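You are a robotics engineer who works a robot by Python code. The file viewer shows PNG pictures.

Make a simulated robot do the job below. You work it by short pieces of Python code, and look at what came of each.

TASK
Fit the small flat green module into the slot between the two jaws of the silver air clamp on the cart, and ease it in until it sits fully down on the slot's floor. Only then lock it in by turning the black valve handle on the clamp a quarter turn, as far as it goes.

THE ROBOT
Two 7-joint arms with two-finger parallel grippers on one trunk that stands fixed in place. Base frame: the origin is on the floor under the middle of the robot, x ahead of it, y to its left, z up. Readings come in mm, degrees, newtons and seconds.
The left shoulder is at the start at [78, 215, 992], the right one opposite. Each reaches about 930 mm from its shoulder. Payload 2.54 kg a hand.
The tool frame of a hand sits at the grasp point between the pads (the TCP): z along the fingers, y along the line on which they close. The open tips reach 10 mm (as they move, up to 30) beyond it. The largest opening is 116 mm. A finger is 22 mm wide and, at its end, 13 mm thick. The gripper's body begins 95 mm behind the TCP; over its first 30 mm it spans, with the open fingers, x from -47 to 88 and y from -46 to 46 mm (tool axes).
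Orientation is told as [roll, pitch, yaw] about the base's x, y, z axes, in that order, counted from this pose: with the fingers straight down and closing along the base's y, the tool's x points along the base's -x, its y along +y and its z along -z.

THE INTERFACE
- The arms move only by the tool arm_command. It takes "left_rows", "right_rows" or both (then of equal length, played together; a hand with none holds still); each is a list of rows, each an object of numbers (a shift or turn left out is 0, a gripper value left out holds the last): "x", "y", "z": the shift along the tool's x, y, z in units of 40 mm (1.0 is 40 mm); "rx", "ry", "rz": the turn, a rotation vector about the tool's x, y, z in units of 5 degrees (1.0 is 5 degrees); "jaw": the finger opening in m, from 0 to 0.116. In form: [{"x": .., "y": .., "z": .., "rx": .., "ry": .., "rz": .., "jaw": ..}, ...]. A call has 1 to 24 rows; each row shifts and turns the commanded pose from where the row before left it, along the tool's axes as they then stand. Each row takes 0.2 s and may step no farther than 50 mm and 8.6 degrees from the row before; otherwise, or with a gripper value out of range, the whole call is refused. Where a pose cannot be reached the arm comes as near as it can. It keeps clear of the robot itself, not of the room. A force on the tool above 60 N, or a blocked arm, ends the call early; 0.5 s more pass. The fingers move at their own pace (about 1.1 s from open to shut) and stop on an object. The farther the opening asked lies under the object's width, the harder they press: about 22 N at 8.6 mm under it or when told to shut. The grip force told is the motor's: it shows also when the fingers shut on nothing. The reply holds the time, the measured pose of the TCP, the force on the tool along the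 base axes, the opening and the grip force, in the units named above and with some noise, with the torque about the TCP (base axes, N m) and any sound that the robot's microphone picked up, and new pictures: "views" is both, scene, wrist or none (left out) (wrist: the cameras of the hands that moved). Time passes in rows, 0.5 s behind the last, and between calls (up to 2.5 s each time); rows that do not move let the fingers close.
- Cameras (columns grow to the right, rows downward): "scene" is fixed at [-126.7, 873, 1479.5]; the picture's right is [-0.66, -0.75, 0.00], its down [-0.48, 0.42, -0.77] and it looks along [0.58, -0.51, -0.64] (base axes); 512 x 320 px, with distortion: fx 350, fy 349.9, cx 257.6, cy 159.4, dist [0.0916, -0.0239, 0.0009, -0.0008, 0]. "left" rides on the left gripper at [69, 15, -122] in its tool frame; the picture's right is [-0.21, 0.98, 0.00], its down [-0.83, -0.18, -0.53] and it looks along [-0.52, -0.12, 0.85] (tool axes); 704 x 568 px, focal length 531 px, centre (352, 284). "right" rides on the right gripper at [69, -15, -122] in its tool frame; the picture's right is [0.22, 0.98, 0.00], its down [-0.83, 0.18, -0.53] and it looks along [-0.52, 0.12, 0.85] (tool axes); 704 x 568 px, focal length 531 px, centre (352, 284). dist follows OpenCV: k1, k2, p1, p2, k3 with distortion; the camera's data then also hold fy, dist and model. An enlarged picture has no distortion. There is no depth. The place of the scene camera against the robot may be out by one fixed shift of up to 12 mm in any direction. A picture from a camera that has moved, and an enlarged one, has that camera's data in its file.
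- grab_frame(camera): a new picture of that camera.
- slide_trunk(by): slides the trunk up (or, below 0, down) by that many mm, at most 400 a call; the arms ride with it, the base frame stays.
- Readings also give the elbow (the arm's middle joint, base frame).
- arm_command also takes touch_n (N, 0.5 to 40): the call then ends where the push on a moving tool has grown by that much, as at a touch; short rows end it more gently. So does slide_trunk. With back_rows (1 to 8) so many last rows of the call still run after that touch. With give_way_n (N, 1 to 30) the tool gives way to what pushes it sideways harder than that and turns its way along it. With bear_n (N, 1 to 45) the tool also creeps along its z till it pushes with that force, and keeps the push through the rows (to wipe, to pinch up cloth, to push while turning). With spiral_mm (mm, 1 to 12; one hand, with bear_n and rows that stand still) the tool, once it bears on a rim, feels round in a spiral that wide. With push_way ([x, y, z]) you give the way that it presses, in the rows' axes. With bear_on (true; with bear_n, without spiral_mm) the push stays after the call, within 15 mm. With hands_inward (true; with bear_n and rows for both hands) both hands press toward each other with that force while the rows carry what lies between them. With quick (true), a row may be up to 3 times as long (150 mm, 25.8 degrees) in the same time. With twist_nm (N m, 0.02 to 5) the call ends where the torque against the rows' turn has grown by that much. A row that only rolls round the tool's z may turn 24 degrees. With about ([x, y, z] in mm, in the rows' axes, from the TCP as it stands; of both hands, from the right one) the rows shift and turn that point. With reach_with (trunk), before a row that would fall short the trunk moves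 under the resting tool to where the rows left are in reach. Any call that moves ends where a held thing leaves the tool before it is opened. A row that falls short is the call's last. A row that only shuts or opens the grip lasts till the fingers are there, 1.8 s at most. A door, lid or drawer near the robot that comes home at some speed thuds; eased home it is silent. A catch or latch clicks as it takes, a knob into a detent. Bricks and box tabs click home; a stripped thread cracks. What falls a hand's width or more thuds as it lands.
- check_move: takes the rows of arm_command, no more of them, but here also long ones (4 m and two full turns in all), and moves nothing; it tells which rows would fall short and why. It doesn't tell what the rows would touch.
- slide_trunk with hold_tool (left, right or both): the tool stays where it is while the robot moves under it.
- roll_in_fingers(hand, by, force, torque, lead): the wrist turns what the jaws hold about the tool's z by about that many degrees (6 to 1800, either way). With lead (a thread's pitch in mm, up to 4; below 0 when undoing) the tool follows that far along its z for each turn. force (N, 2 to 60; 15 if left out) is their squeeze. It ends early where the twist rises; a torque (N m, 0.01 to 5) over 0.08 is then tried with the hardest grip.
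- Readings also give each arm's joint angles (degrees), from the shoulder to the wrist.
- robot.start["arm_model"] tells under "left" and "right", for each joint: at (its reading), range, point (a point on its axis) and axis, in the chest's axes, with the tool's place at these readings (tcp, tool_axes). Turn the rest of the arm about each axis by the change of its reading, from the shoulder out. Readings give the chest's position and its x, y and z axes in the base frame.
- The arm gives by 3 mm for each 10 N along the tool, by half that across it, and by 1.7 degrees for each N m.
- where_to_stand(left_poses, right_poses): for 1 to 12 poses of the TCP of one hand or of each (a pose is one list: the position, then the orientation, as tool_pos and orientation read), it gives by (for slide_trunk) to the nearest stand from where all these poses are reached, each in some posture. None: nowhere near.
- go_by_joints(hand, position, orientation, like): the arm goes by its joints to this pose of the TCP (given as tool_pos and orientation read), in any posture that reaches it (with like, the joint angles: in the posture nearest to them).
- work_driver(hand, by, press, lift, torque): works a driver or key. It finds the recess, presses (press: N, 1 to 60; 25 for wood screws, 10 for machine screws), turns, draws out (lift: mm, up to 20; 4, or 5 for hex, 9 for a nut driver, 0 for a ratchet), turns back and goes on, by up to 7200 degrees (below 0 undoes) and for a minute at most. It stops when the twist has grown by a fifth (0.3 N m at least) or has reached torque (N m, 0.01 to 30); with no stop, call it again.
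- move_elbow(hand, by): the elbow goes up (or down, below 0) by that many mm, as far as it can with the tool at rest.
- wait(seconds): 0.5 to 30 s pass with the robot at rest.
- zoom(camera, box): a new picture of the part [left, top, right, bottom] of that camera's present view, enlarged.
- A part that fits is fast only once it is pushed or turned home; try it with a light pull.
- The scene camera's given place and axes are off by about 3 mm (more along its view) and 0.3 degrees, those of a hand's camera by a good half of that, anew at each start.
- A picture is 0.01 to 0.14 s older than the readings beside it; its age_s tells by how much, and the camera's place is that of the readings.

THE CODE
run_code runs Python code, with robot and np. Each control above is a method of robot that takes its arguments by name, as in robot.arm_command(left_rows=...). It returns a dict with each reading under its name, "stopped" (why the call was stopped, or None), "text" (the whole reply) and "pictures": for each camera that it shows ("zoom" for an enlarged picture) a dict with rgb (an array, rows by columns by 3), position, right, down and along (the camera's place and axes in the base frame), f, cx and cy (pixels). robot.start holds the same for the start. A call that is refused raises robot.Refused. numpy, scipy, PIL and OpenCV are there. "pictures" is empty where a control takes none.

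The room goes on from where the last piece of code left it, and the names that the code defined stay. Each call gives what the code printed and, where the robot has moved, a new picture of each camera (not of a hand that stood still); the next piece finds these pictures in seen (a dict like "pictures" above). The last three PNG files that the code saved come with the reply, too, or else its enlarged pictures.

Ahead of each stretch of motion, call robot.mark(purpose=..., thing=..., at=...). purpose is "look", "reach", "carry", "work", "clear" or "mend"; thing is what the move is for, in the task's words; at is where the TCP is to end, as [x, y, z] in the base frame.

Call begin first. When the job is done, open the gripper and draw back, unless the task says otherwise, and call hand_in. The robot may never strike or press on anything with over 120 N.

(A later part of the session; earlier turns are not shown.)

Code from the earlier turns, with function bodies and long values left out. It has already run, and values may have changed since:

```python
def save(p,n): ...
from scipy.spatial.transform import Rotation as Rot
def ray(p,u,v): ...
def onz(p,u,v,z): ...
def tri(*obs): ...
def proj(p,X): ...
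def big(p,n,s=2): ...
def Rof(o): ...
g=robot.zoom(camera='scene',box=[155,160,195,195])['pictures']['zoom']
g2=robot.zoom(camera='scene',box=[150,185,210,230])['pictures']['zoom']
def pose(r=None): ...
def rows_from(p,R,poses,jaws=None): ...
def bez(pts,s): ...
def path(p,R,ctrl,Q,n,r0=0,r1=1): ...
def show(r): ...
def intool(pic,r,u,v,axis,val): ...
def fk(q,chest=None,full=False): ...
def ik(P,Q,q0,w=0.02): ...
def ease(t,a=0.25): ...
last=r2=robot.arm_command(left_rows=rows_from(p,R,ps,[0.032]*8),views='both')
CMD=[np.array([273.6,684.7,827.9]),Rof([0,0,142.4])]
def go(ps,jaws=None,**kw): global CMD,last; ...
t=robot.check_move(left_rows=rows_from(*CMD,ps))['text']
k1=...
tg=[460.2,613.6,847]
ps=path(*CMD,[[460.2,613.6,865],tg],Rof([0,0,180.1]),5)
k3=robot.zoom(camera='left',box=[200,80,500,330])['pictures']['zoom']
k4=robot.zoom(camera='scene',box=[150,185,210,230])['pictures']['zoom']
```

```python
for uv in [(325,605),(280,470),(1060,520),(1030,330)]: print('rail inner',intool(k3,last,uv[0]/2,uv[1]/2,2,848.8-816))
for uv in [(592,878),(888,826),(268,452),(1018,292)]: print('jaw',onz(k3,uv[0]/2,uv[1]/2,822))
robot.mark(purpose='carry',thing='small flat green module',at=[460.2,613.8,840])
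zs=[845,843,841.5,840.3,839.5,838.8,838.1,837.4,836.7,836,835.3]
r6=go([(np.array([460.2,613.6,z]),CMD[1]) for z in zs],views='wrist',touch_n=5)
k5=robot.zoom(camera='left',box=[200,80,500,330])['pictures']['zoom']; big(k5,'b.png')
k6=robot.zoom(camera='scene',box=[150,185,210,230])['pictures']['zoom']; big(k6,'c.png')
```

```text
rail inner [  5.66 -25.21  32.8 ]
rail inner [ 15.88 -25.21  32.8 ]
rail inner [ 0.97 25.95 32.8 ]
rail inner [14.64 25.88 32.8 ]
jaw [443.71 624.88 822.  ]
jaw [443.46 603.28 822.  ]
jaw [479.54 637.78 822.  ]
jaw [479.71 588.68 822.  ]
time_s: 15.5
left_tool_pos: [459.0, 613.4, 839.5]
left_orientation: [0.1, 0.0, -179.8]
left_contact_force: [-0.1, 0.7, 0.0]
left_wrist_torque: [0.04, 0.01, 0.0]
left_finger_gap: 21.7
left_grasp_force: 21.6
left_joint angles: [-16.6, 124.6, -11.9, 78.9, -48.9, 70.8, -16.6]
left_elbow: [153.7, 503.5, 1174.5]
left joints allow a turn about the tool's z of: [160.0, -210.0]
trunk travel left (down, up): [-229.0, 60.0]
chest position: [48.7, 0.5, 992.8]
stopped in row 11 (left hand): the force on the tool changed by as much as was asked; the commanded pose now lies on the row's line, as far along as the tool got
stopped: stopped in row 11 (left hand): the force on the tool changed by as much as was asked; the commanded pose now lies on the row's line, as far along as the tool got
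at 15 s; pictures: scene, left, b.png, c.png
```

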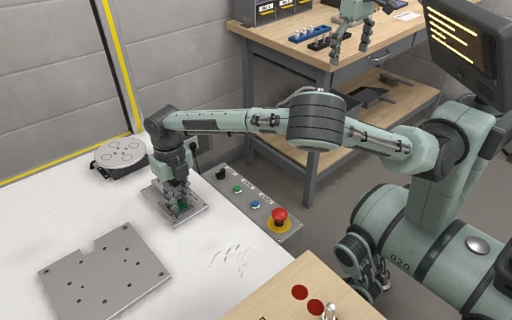

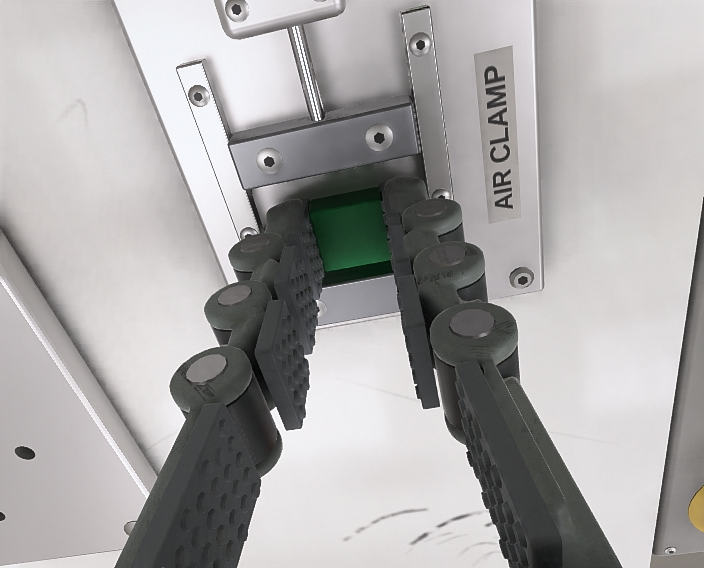

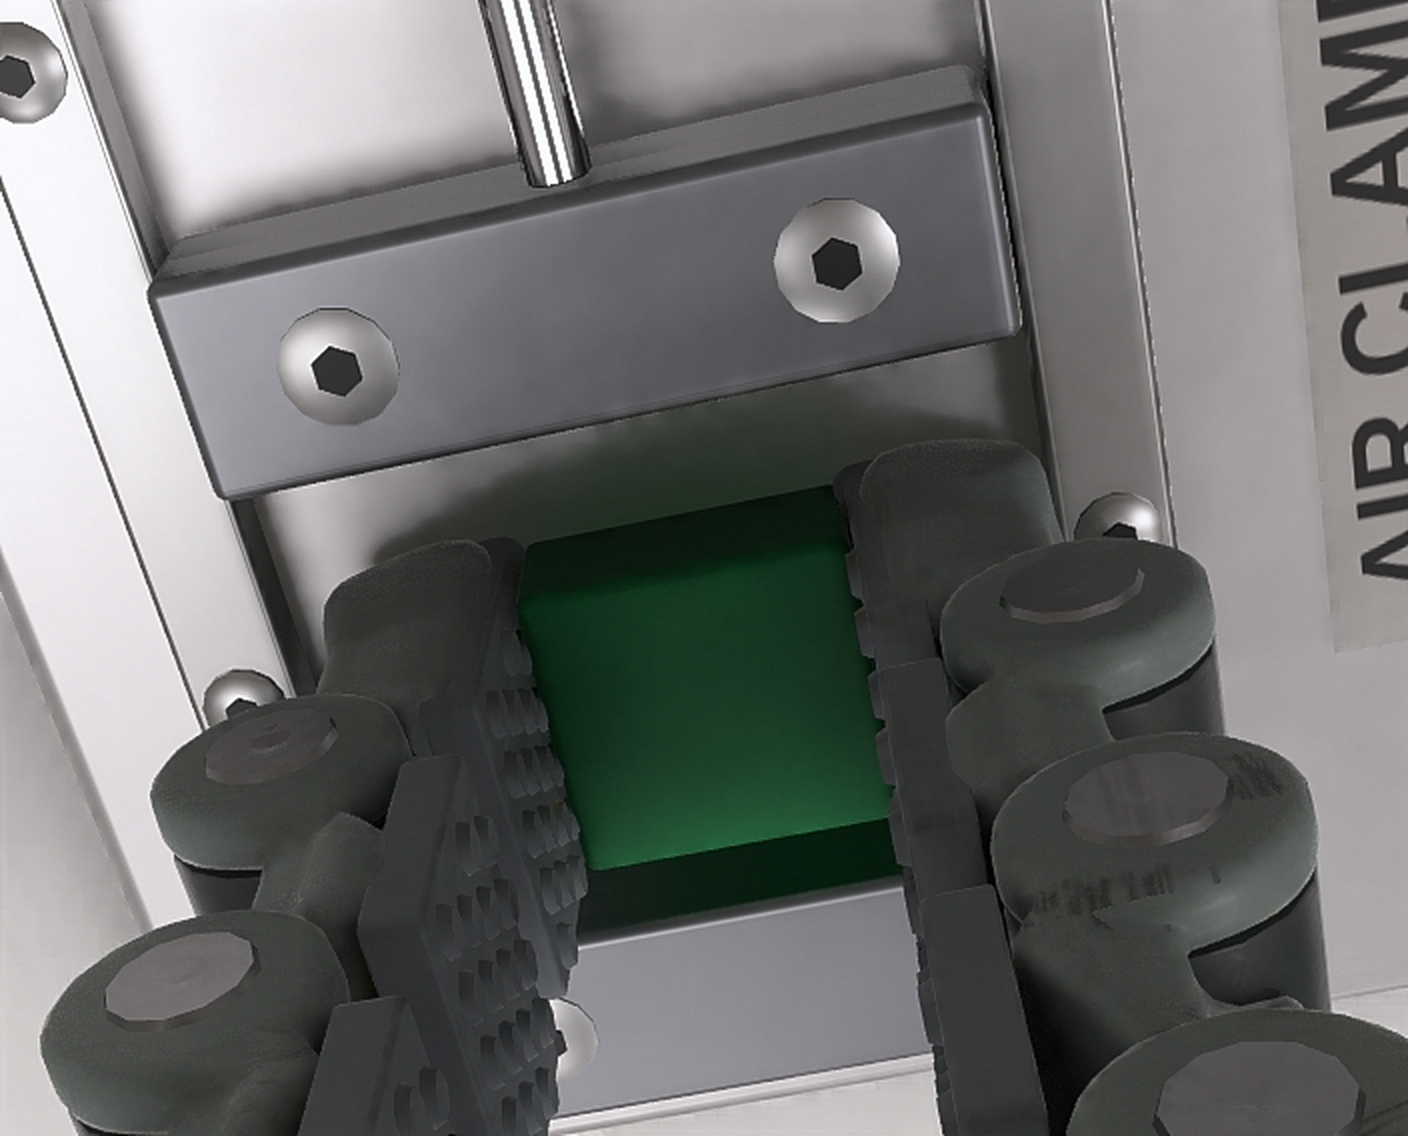

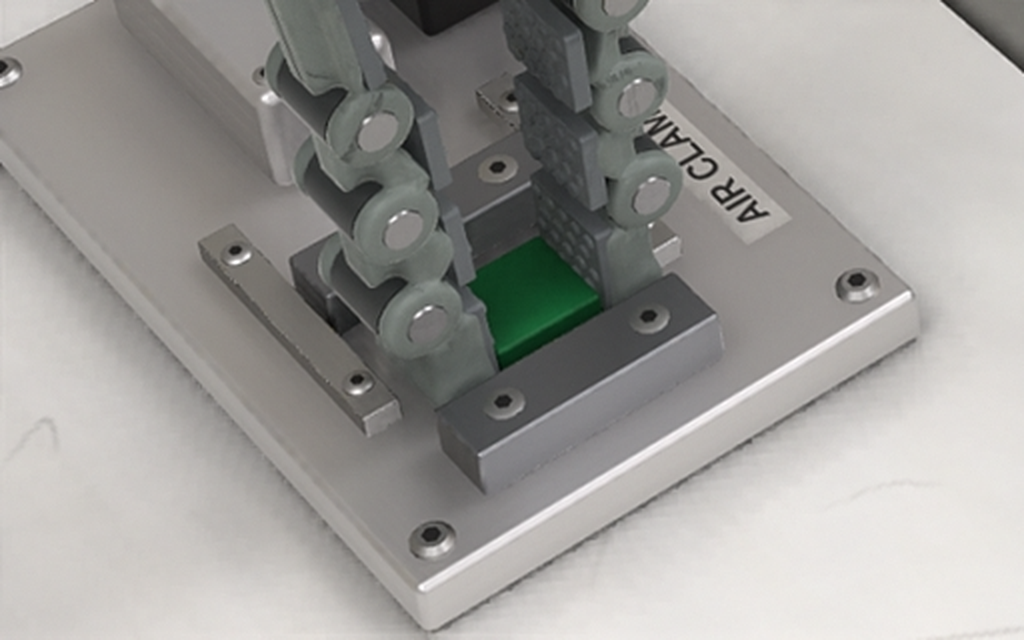

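```python
def ony(p,u,v,y):
    o,d=ray(p,u,v);return o+d*(y-o[1])/d[1]
def onx(p,u,v,x):
    o,d=ray(p,u,v);return o+d*(x-o[0])/d[0]
A=onz(g,502/2,501/2,812);B=onz(g,656/2,420/2,812);D=onz(g,364/2,368/2,812);print(A,B,D)
yc=(A[1]+B[1])/2
print('body top',ony(g,480/2,402/2,A[1]),ony(g,637/2,318/2,B[1]),ony(g,343/2,272/2,A[1]))
print('handle top centre',ony(g,470/2,173/2,yc))
X=ony(g,470/2,173/2,yc)
print([onz(g,u/2,v/2,X[2]) for u,v in [(393,208),(452,179),(378,200),(401,221),(531,124),(557,146)]])
print('handle bottom',onx(g,425/2,309/2,X[0]-5),onx(g,578/2,229/2,X[0]-5))
print('hose',ony(g,218/2,398/2,615.5),onx(g,291/2,243/2,ony(g,218/2,398/2,615.5)[0]),ony(g,368/2,330/2,A[1]))
q=np.array(last['left_joint angles'])
for y in (180,270,180,90,0,90,180,270,360):
    q,er=ik(np.array([553,570,875]),Rof([0,0,y]),q);print(y,q,round(er,1))
```

```text
[534.68 587.28 812.  ] [534.42 560.73 812.  ] [573.66 587.75 812.  ]
body top [535.1  587.28 831.9 ] [534.41 560.73 832.87] [574.58 587.28 830.78]
handle top centre [552.43 574.01 857.42]
[array([553.15, 586.45, 857.42]), array([553.02, 576.68, 857.42]), array([556.15, 587.18, 857.42]), array([549.89, 587.05, 857.42]), array([556.  , 561.5 , 857.42]), array([549.17, 561.25, 857.42])]
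handle bottom [547.43 587.33 841.94] [547.43 561.27 842.19]
hose [561.56 615.5  831.69] [561.56 599.34 852.61] [570.08 587.28 822.04]
180 [-35.3  134.6    2.58  64.97 -38.88  75.11 -16.38] 0.0
270 [-37.03 146.36 -15.42  64.96 -16.52  69.44  62.31] 0.0
180 [-35.26 136.58  -0.63  64.97 -35.28  73.88 -18.07] 0.0
90 [ -36.39  129.14   12.22   64.94  -48.55   79.03 -102.2 ] 0.0
0 [ -66.    109.47   76.06   74.55  -87.45   99.21 -172.  ] 36.7
90 [-66.   112.6   74.41  64.94 -84.62  99.88 -93.24] 0.0
180 [-65.01 112.7   72.87  64.98 -84.    99.48  -3.27] 0.0
270 [-63.92 112.85  71.15  64.98 -83.3   99.02  86.69] 0.0
360 [-40.36 122.59  26.63  64.92 -60.19  84.86 172.  ] 0.0
at 15 s; pictures: none, as the robot has not moved
```

```python
CMD=[np.array([460.2,613.6,838.5]),Rof([0,0,180.1])]
robot.mark(purpose='clear',thing='small flat green module',at=[460.2,613.6,868])
ps=[(CMD[0].copy(),CMD[1])]*2+path(*CMD,[[460.2,613.6,868]],CMD[1],5)
r7=go(ps,[0.0253]*len(ps),views='wrist')
k7=robot.zoom(camera='left',box=[200,60,500,310])['pictures']['zoom']; big(k7,'b.png')
k8=robot.zoom(camera='scene',box=[150,185,210,230])['pictures']['zoom']; big(k8,'c.png')
```

```text
time_s: 17.4
left_tool_pos: [460.9, 614.7, 867.6]
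left_orientation: [0.1, 0.0, -179.8]
left_contact_force: [0.2, 0.3, 0.2]
left_wrist_torque: [0.0, 0.03, -0.01]
left_finger_gap: 25.5
left_grasp_force: 0.0
left_joint angles: [-15.1, 126.0, -11.3, 77.3, -48.0, 74.1, -17.4]
left_elbow: [150.9, 502.2, 1185.5]
left joints allow a turn about the tool's z of: [160.0, -210.0]
trunk travel left (down, up): [-229.0, 60.0]
chest position: [48.6, 0.5, 992.8]
stopped: None
at 17 s; pictures: scene, left, b.png, c.png
```

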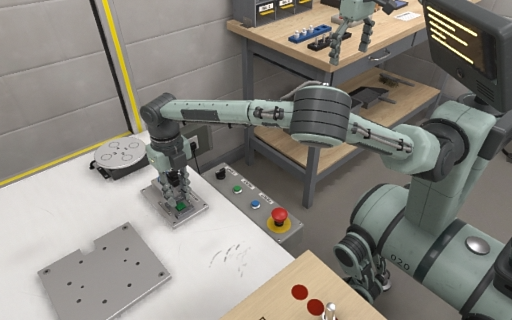

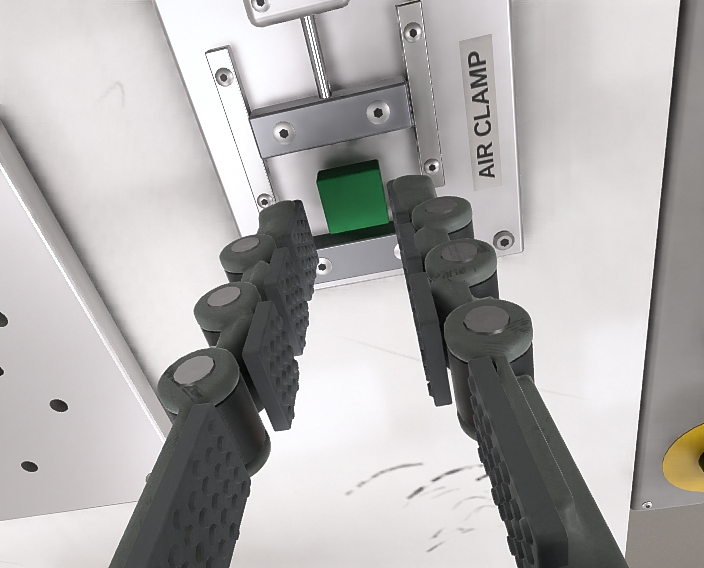

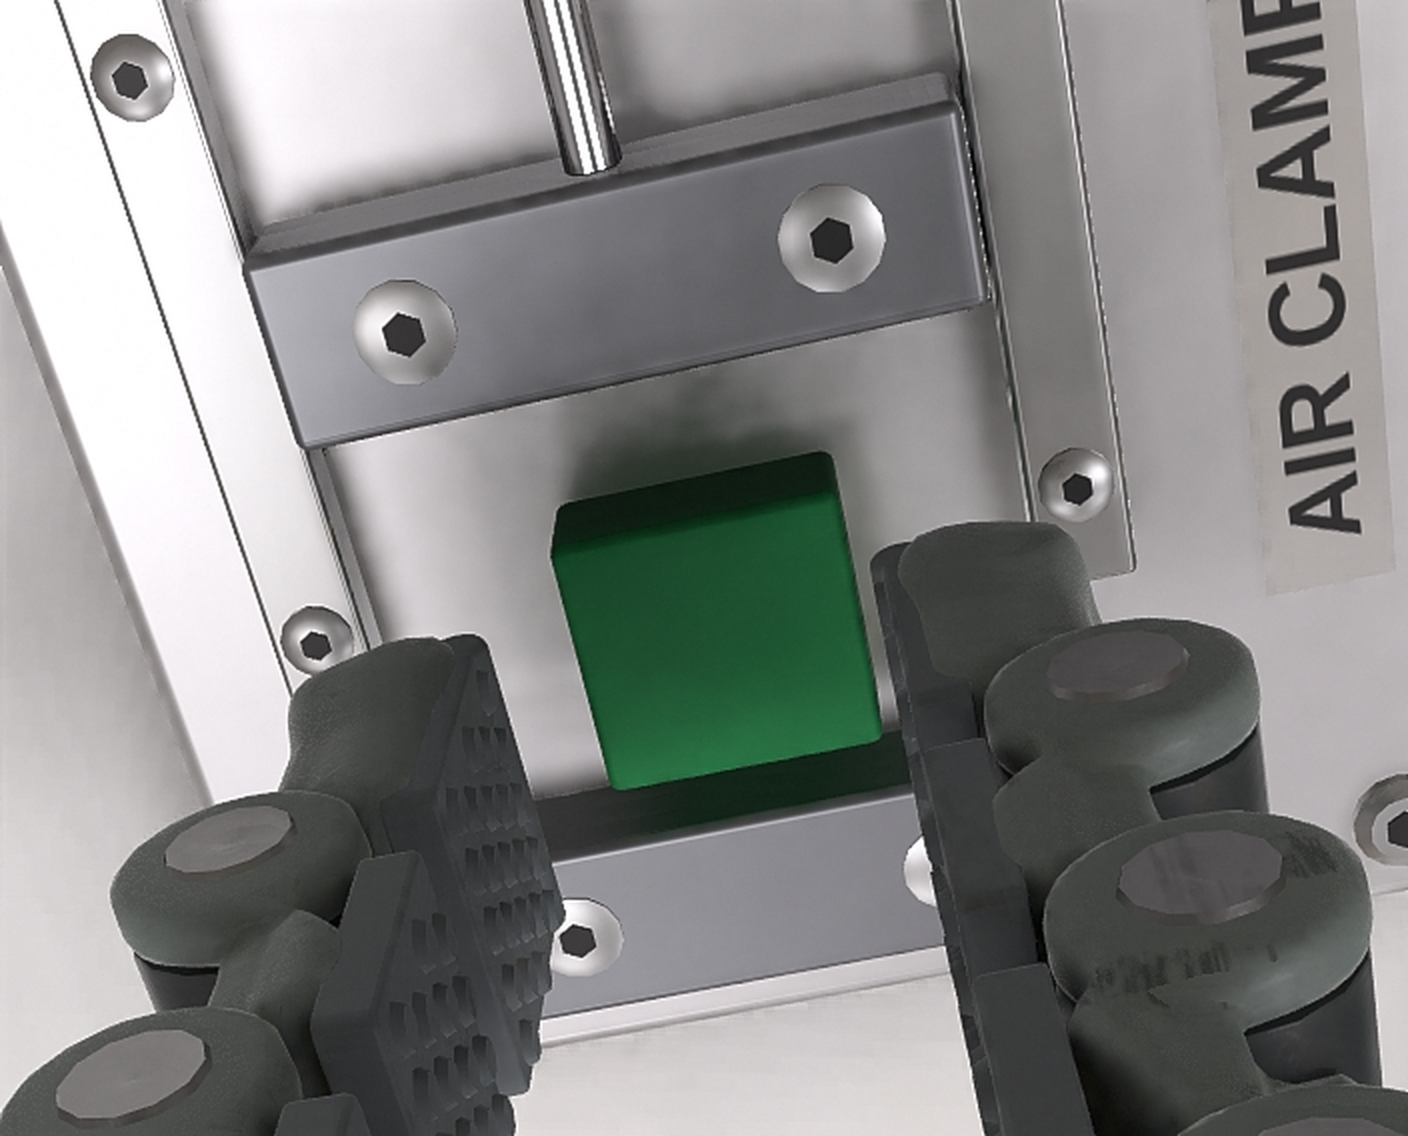

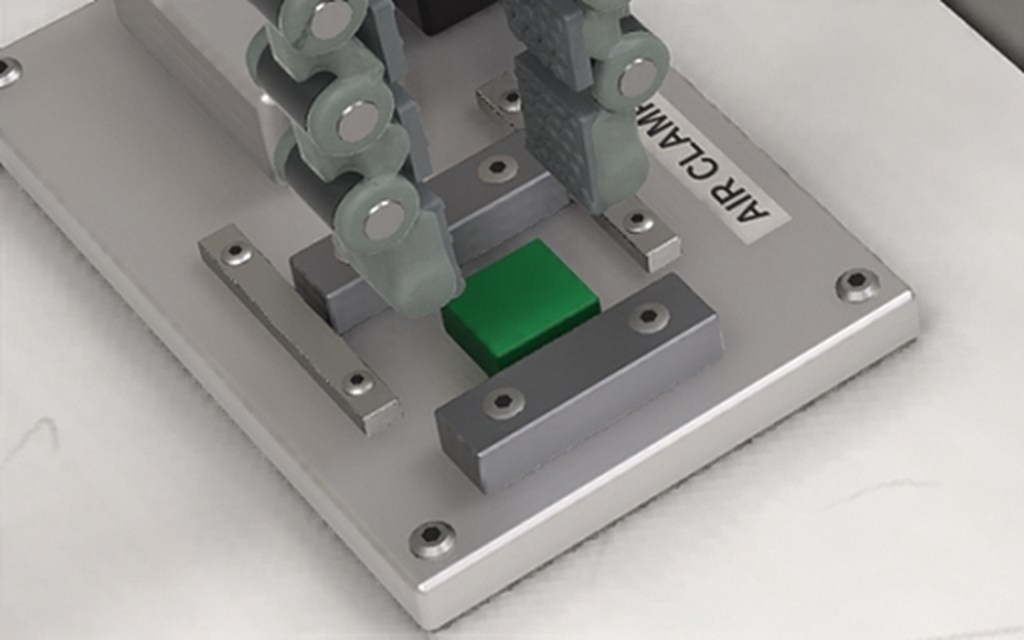

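```python
for pw,ps_ in [((612,793),(496,361)),((884,739),(601,298)),((838,492),(539,237))]:
    print(tri((k7,pw[0]/2,pw[1]/2),(k8,ps_[0]/2,ps_[1]/2)))
tg=[553,572.5,905]
ps=path(*CMD,[[462,613,915],[530,580,925],tg],Rof([0,0,270]),16,r0=0.02)
t=robot.check_move(left_rows=rows_from(*CMD,ps))['text'];print(t)
if t.startswith('every'):
    robot.mark(purpose='reach',thing='black valve handle',at=tg)
    r8=go(ps,views='both')
    v1=robot.zoom(camera='left',box=[220,80,480,300])['pictures']['zoom']; big(v1,'b.png')
    v2=robot.zoom(camera='scene',box=[145,150,205,195])['pictures']['zoom']; big(v2,'c.png')
```

```text
(array([449.32, 624.62, 818.79]), [0.05, 0.05])
(array([449.53, 602.85, 819.15]), [0.12, 0.12])
(array([469.74, 602.86, 819.03]), [0.07, 0.07])
every row is in reach
time_s: 20.9
left_tool_pos: [553.2, 572.2, 904.8]
left_orientation: [0.1, 0.1, -89.9]
left_contact_force: [0.7, 0.7, -0.4]
left_wrist_torque: [0.03, 0.02, 0.01]
left_finger_gap: 25.5
left_grasp_force: 0.0
left_joint angles: [-34.2, 134.8, 4.3, 62.0, -39.9, 79.4, 73.2]
left_elbow: [235.4, 460.0, 1187.4]
left joints allow a turn about the tool's z of: [250.0, -110.0]
trunk travel left (down, up): [-229.0, 60.0]
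chest position: [48.7, 0.1, 992.7]
stopped: None
at 21 s; pictures: scene, left, b.png, c.png
```

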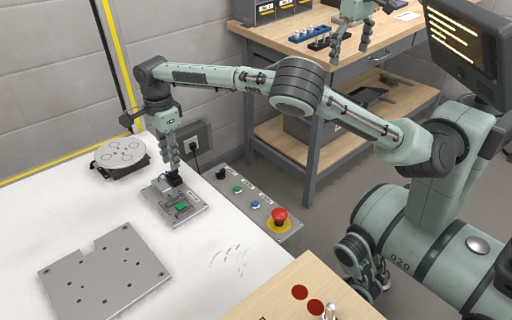

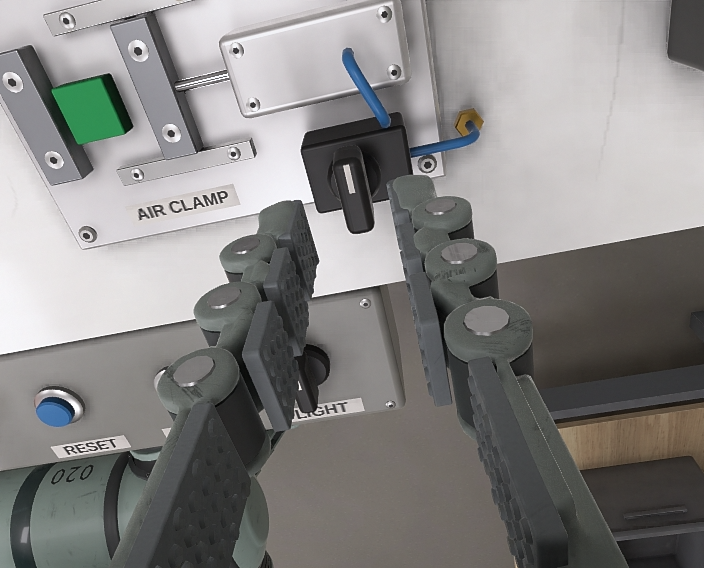

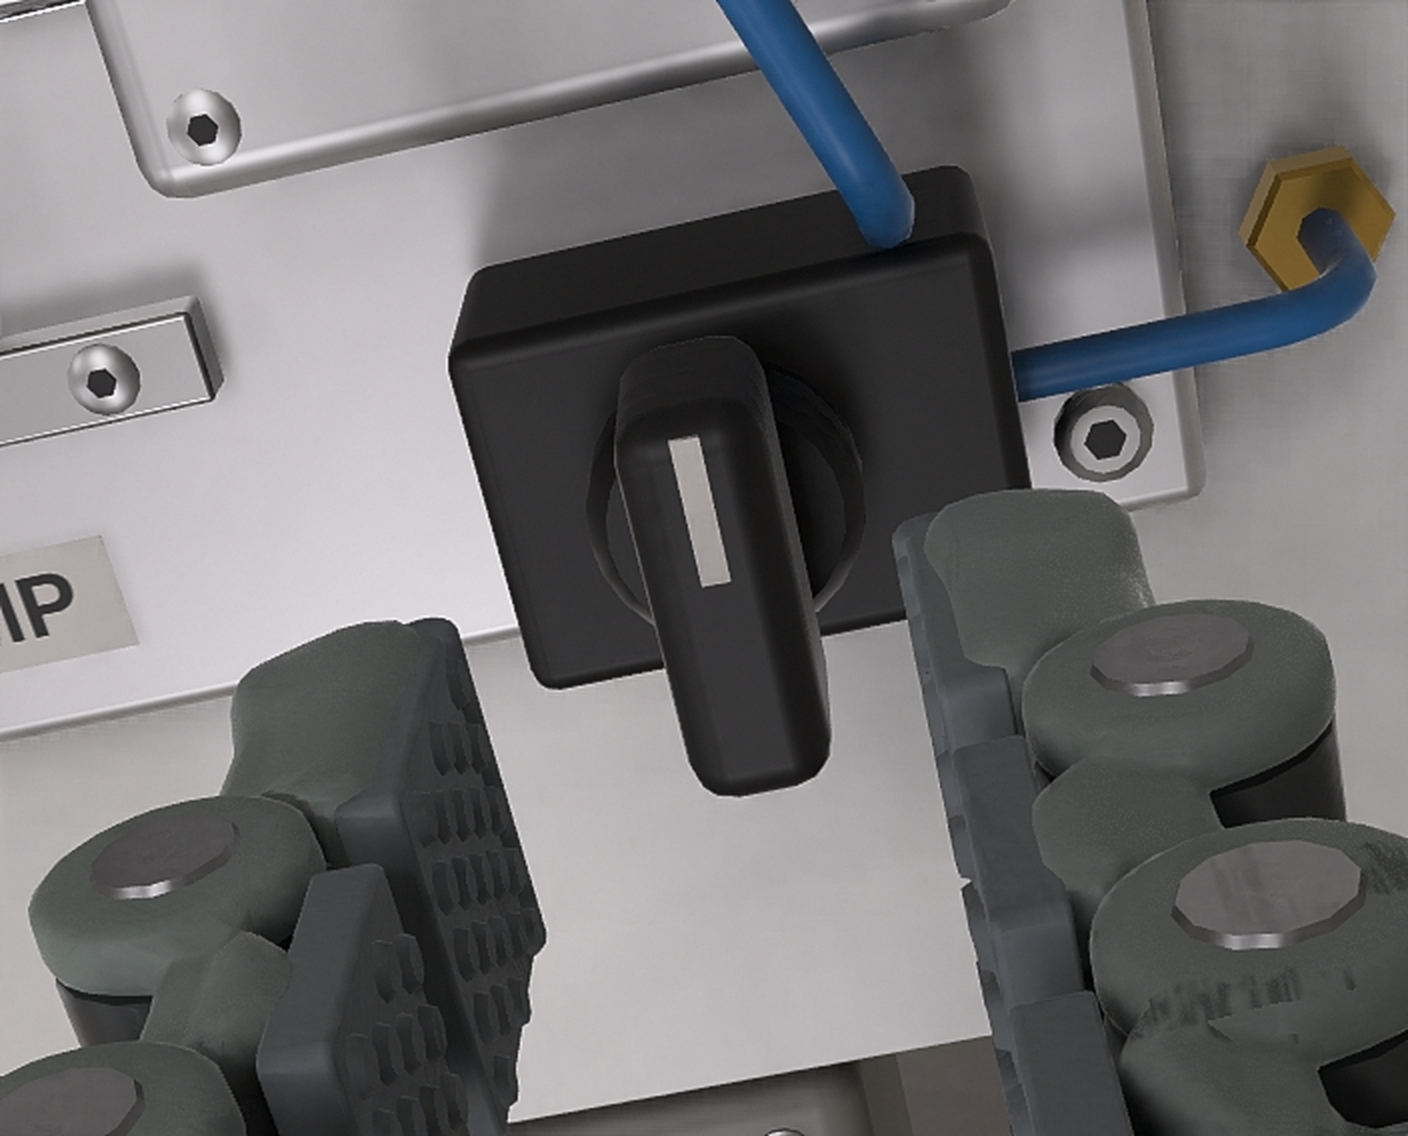

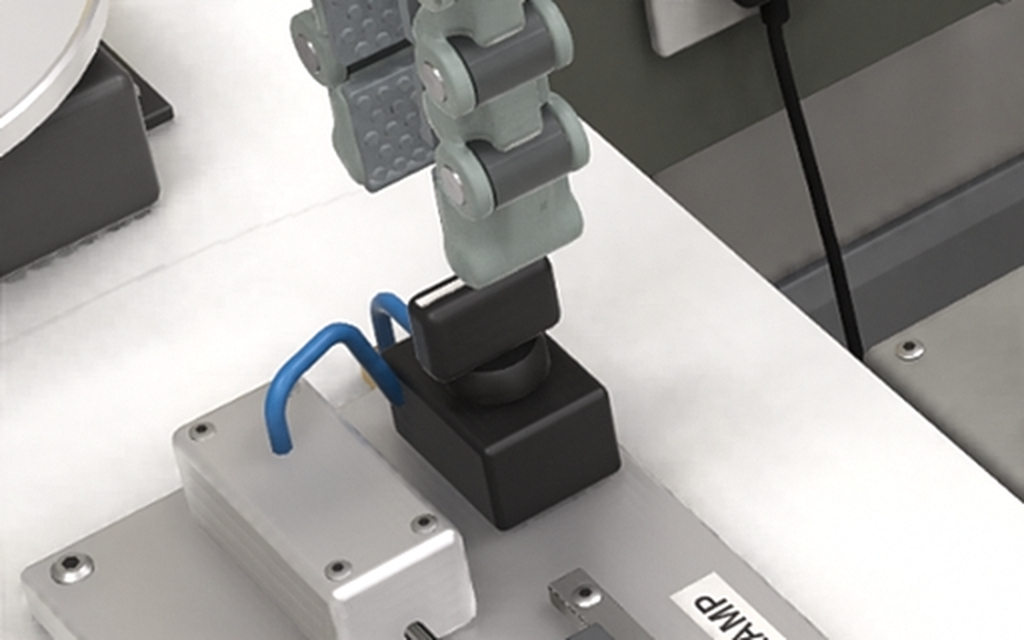

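```python
print(tri((v1,683/2,438/2),(g,393/2,208/2)),tri((v1,717/2,584/2),(g,452/2,179/2)))
print('cyl screw',tri((v1,203/2,129/2),(g,401/2,488/2)),'rail',tri((v1,101/2,383/2),(g,608/2,579/2)), onz(v1,101/2,383/2,817))
for z in (855,856,857.5):
    print(z,[onz(v1,u/2,v/2,z) for u,v in [(683,438),(717,584)]],[onz(v1,u/2,v/2,z-1.5) for u,v in [(765,793),(640,570),(803,570)]],onz(v1,685/2,339/2,z-15))
print([onz(v1,u/2,v/2,831) for u,v in [(446,355),(988,228),(540,692)]],[onz(v1,u/2,v/2,835) for u,v in [(586,520),(865,480)]])
```

```text
(array([552.35, 585.24, 858.54]), [1.58, 1.58]) (array([552.33, 575.36, 858.61]), [1.71, 1.71])
cyl screw (array([523.38, 605.25, 835.53]), [1.47, 1.47]) rail (array([505.4 , 584.95, 817.27]), [1.48, 1.48]) [505.02 583.36 817.  ]
855 [array([551.84, 582.36, 855.  ]), array([551.86, 572.07, 855.  ])] [array([551.7 , 555.46, 853.5 ]), array([546.9 , 573.53, 853.5 ]), array([557.57, 571.22, 853.5 ])] [552.2 584.1 840. ]
856 [array([551.93, 582.71, 856.  ]), array([551.95, 572.47, 856.  ])] [array([551.79, 555.96, 854.5 ]), array([547.01, 573.92, 854.5 ]), array([557.62, 571.62, 854.5 ])] [552.28 584.4  841.  ]
857.5 [array([552.06, 583.22, 857.5 ]), array([552.08, 573.07, 857.5 ])] [array([551.92, 556.7 , 856.  ]), array([547.19, 574.51, 856.  ]), array([557.7 , 572.23, 856.  ])] [552.4  584.86 842.5 ]
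[array([534.3 , 583.88, 831.  ]), array([574.17, 584.58, 831.  ]), array([534.42, 556.59, 831.  ])] [array([541.76, 570.96, 835.  ]), array([562.34, 569.63, 835.  ])]
at 21 s; pictures: none, as the robot has not moved
```

```python
tg=[552.6,571.9,872]
ps=path(*CMD,[tg],Rof([0,0,270]),6)
robot.mark(purpose='reach',thing='black valve handle',at=tg)
r9=go(ps+[ps[-1]],[0.0253]*3+[0.02]*3+[0.0],views='both')
v3=robot.zoom(camera='left',box=[220,100,480,320])['pictures']['zoom']; big(v3,'b.png')
v4=robot.zoom(camera='scene',box=[145,150,205,195])['pictures']['zoom']; big(v4,'c.png')
```

```text
time_s: 23.1
left_tool_pos: [552.8, 571.3, 872.1]
left_orientation: [0.1, 0.1, -90.0]
left_contact_force: [0.1, 0.2, 0.4]
left_wrist_torque: [-0.01, -0.01, 0.01]
left_finger_gap: 10.1
left_grasp_force: 22.0
left_joint angles: [-35.9, 133.8, 4.0, 64.5, -40.3, 75.5, 74.0]
left_elbow: [239.0, 467.8, 1176.8]
left joints allow a turn about the tool's z of: [250.0, -110.0]
trunk travel left (down, up): [-229.0, 60.0]
chest position: [48.7, -0.0, 992.6]
stopped: None
at 23 s; pictures: scene, left, b.png, c.png
```

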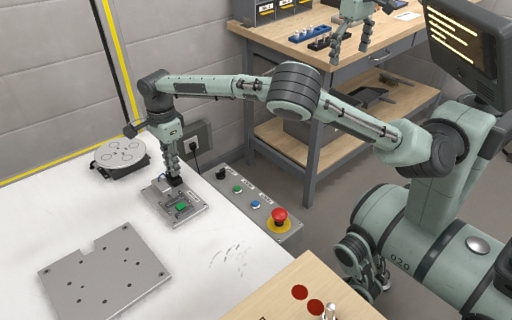

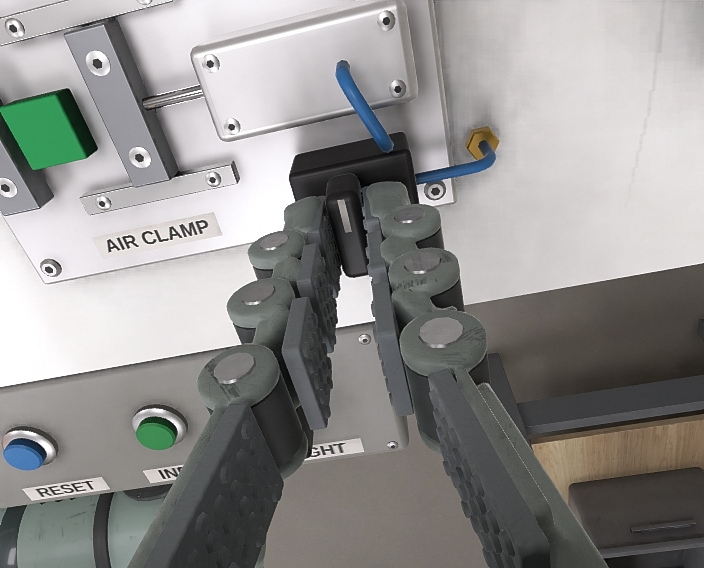

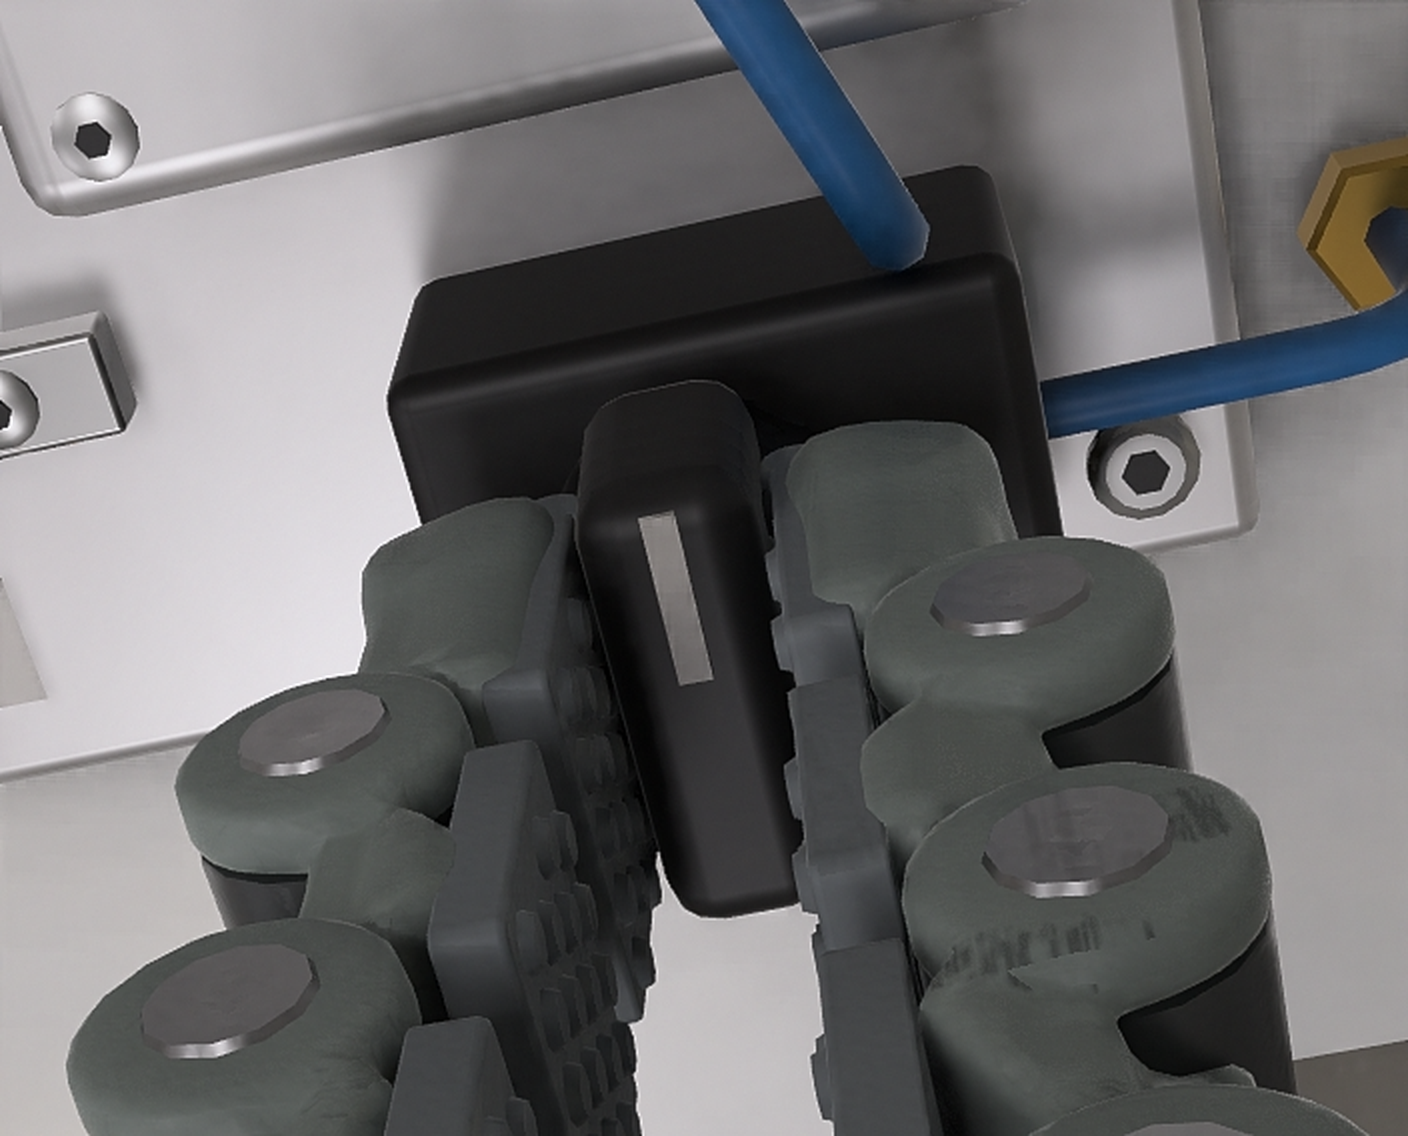

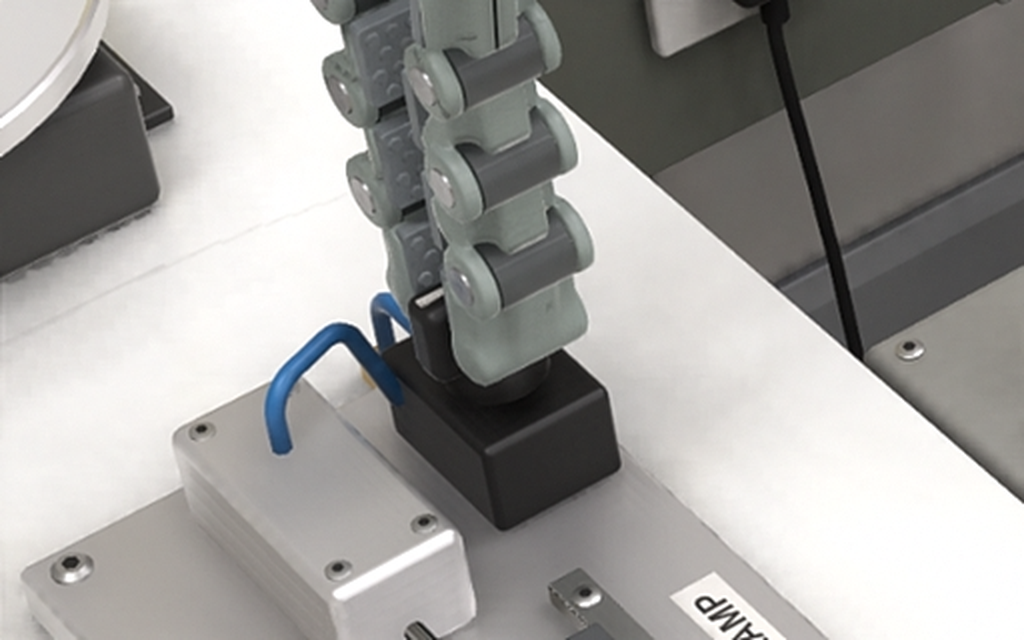

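```python
st=[1.5,1.5,2,2.5,3.5,5,6.5,7.5,7.5,7.5,7.5,7.5,7,6,5,4,3,2,1.5,1.5,1.2,1.2,1,1]
an=np.cumsum(st);print(an[-1])
robot.mark(purpose='work',thing='black valve handle',at=CMD[0].tolist())
PV=CMD[0].copy()
r10=go([(PV,Rof([0,0,270-a_])) for a_ in an],views='both',twist_nm=0.2)
v5=robot.zoom(camera='left',box=[220,100,480,320])['pictures']['zoom']; save(v5,'b.png')
v6=robot.zoom(camera='scene',box=[130,155,220,235])['pictures']['zoom']; big(v6,'c.png')
```

```text
94.4
time_s: 24.0
left_tool_pos: [552.8, 571.3, 872.1]
left_orientation: [-0.1, 0.2, -91.2]
left_contact_force: [1.0, -0.1, 0.8]
left_wrist_torque: [-0.01, -0.02, -0.17]
left_finger_gap: 10.1
left_grasp_force: 21.9
left_joint angles: [-35.9, 133.7, 4.1, 64.5, -40.5, 75.5, 72.9]
left_elbow: [236.1, 466.9, 1177.6]
left joints allow a turn about the tool's z of: [250.0, -110.0]
trunk travel left (down, up): [-229.0, 60.0]
chest position: [48.7, -0.0, 992.6]
stopped in row 2 (left hand): the torque grew by the amount asked; the commanded pose is now the measured one
stopped: stopped in row 2 (left hand): the torque grew by the amount asked; the commanded pose is now the measured one
at 24 s; pictures: scene, b.png, c.png
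```

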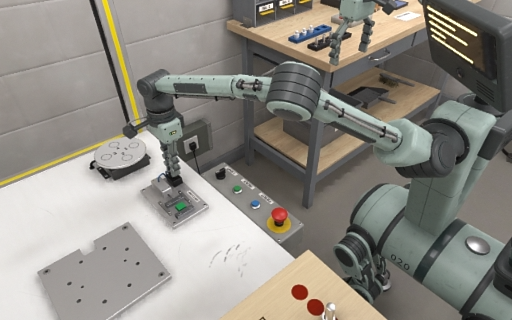

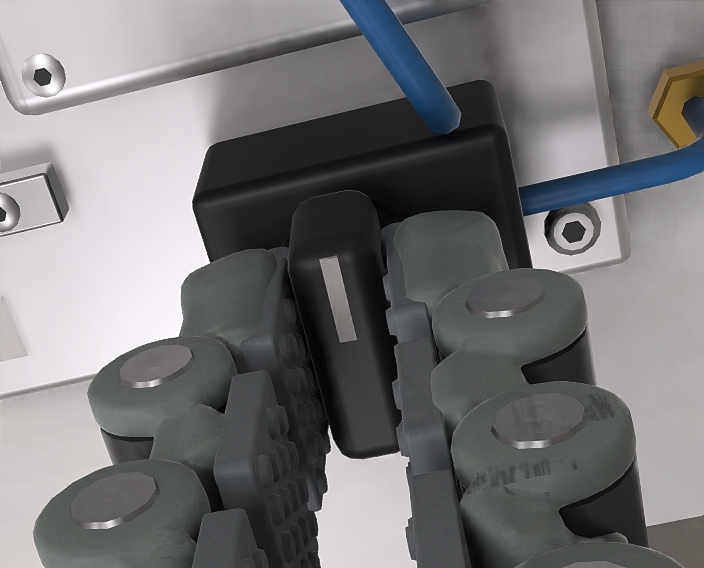

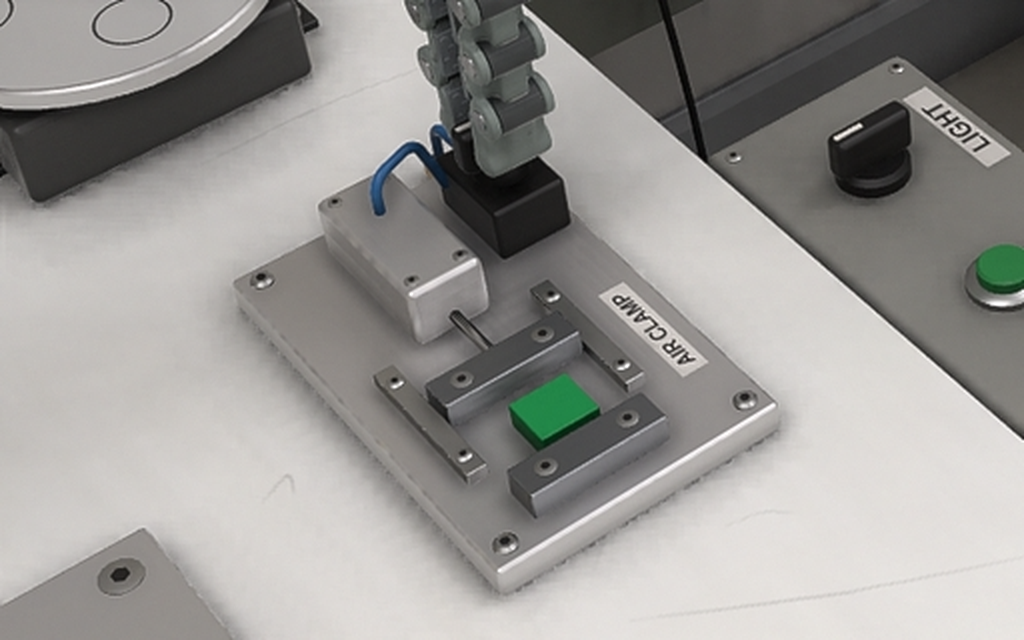

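```python
def markang(pic,box=(305,245,372,352)):
    gimg=pic['rgb'].astype(float).mean(2)[box[1]:box[3],box[0]:box[2]]
    w=np.clip((gimg-75)/35,0,1)
    ys=np.arange(w.shape[0]);ok=w.sum(1)>0.85*np.median(w.sum(1)[w.sum(1)>5])
    cx=(w*np.arange(w.shape[1])).sum(1)/np.maximum(w.sum(1),1e-6)
    y=ys[ok][3:-3];c_=np.polyfit(y,cx[y],1)
    A=onz(pic,np.polyval(c_,y[0])+box[0],y[0]+box[1],858);B=onz(pic,np.polyval(c_,y[-1])+box[0],y[-1]+box[1],858)
    return np.degrees(np.arctan(c_[0])),np.degrees(np.arctan2(*(A-B)[1::-1]))
print(markang(v3),markang(v5))
dimg=np.dstack([v3['rgb'].mean(2),v5['rgb'].mean(2),v5['rgb'].mean(2)]);dimg=(255*(dimg/255)**0.6).astype('uint8')
big({'rgb':dimg},'a.png')
```

```text
(np.float64(13.903508912741026), np.float64(89.99612624337152)) (np.float64(13.689998994768953), np.float64(88.56725908214437))
at 24 s; pictures: a.png
```

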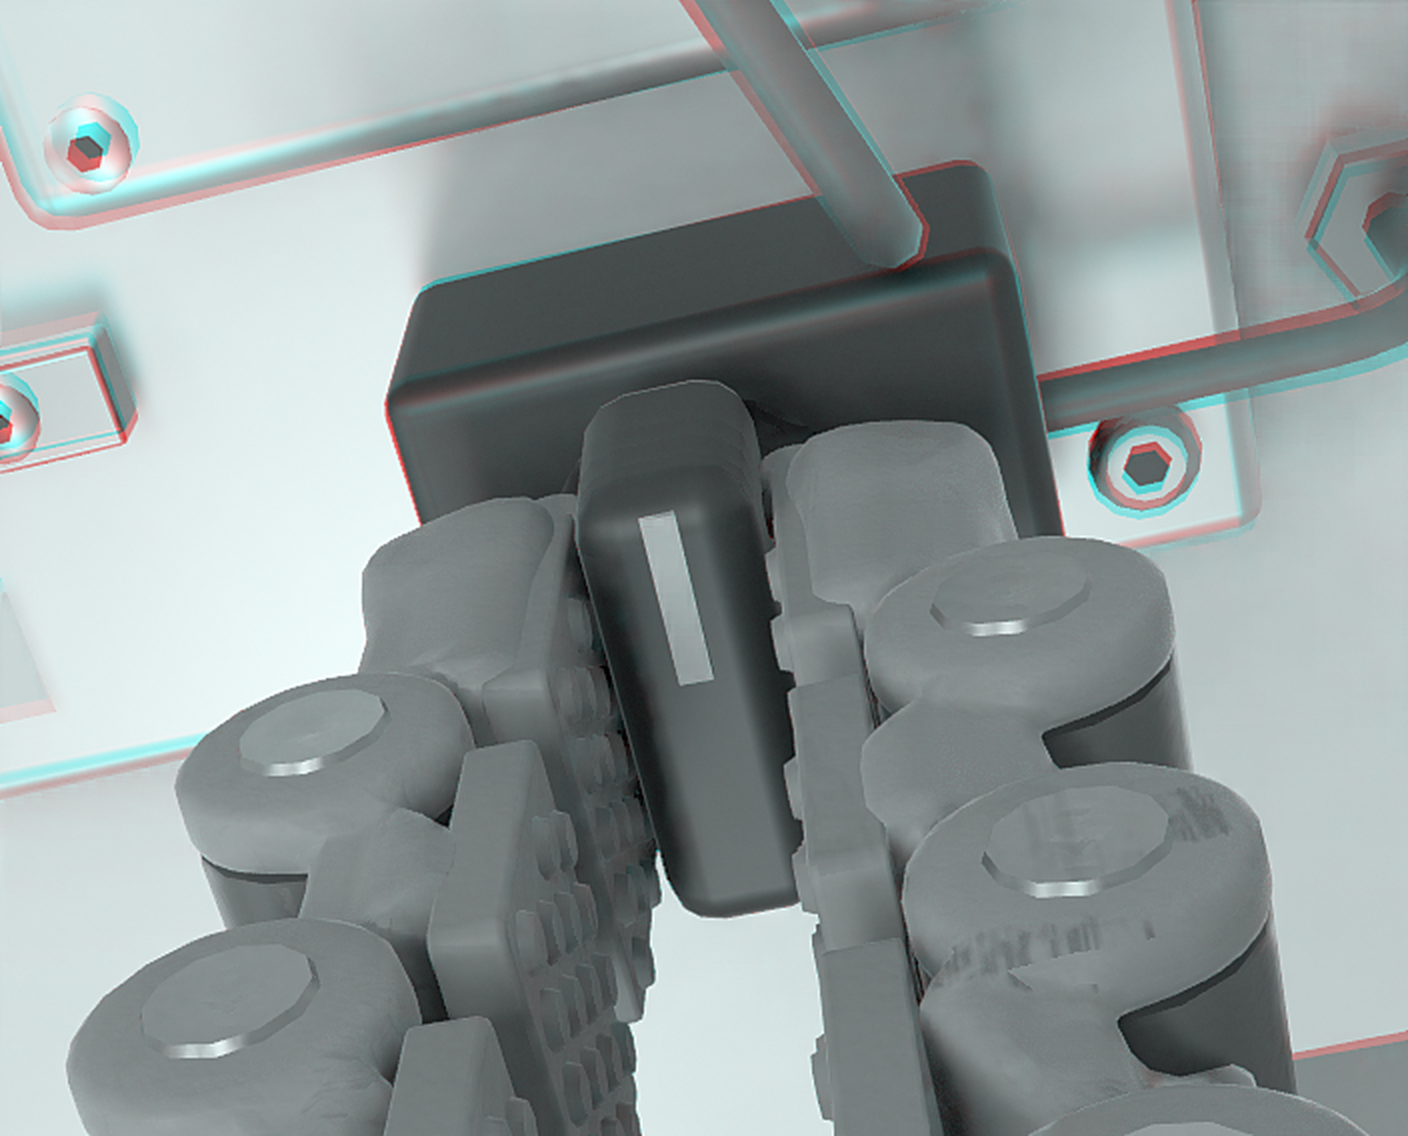

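```python
st=[1.5,2,2.5,3.5,5,6.5,7.5,7.5,7.5,7.5,7.5,7,6,5,4,3,2,1.5,1.2,1,1,1,0.8,0.8]
an=np.cumsum(st);print(an[-1]+1.2)
robot.mark(purpose='work',thing='black valve handle',at=CMD[0].tolist())
PV=CMD[0].copy();RV=CMD[1].copy()
r11=go([(PV,RV@Rot.from_euler('z',a_,degrees=True).as_matrix()) for a_ in an],views='both',twist_nm=0.55)
v7=robot.zoom(camera='left',box=[220,100,480,320])['pictures']['zoom']; save(v7,'b.png')
v8=robot.zoom(camera='scene',box=[130,155,220,235])['pictures']['zoom']; big(v8,'c.png')
print(markang(v7))
```

```text
94.0
time_s: 29.4
left_tool_pos: [552.0, 571.9, 873.4]
left_orientation: [-0.5, -0.1, 179.6]
left_contact_force: [0.2, 0.6, 0.3]
left_wrist_torque: [0.01, -0.01, 0.27]
left_finger_gap: 10.1
left_grasp_force: 22.0
left_joint angles: [-37.7, 127.0, 16.5, 64.7, -52.8, 80.6, -11.2]
left_elbow: [226.3, 489.2, 1150.7]
left joints allow a turn about the tool's z of: [160.0, -200.0]
trunk travel left (down, up): [-229.0, 60.0]
chest position: [48.6, 0.1, 992.6]
heard: click
stopped in row 24 (left hand): the torque grew by the amount asked; the commanded pose is now the measured one
stopped: stopped in row 24 (left hand): the torque grew by the amount asked; the commanded pose is now the measured one
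Traceback (most recent call last):
  File "code24", line 8, in <module>
    print(markang(v7))
          ~~~~~~~^^^^
  File "code23", line 6, in markang
    y=ys[ok][3:-3];c_=np.polyfit(y,cx[y],1)
                      ~~~~~~~~~~^^^^^^^^^^^
TypeError: expected non-empty vector for x
at 29 s; pictures: scene, left, b.png, c.png
```

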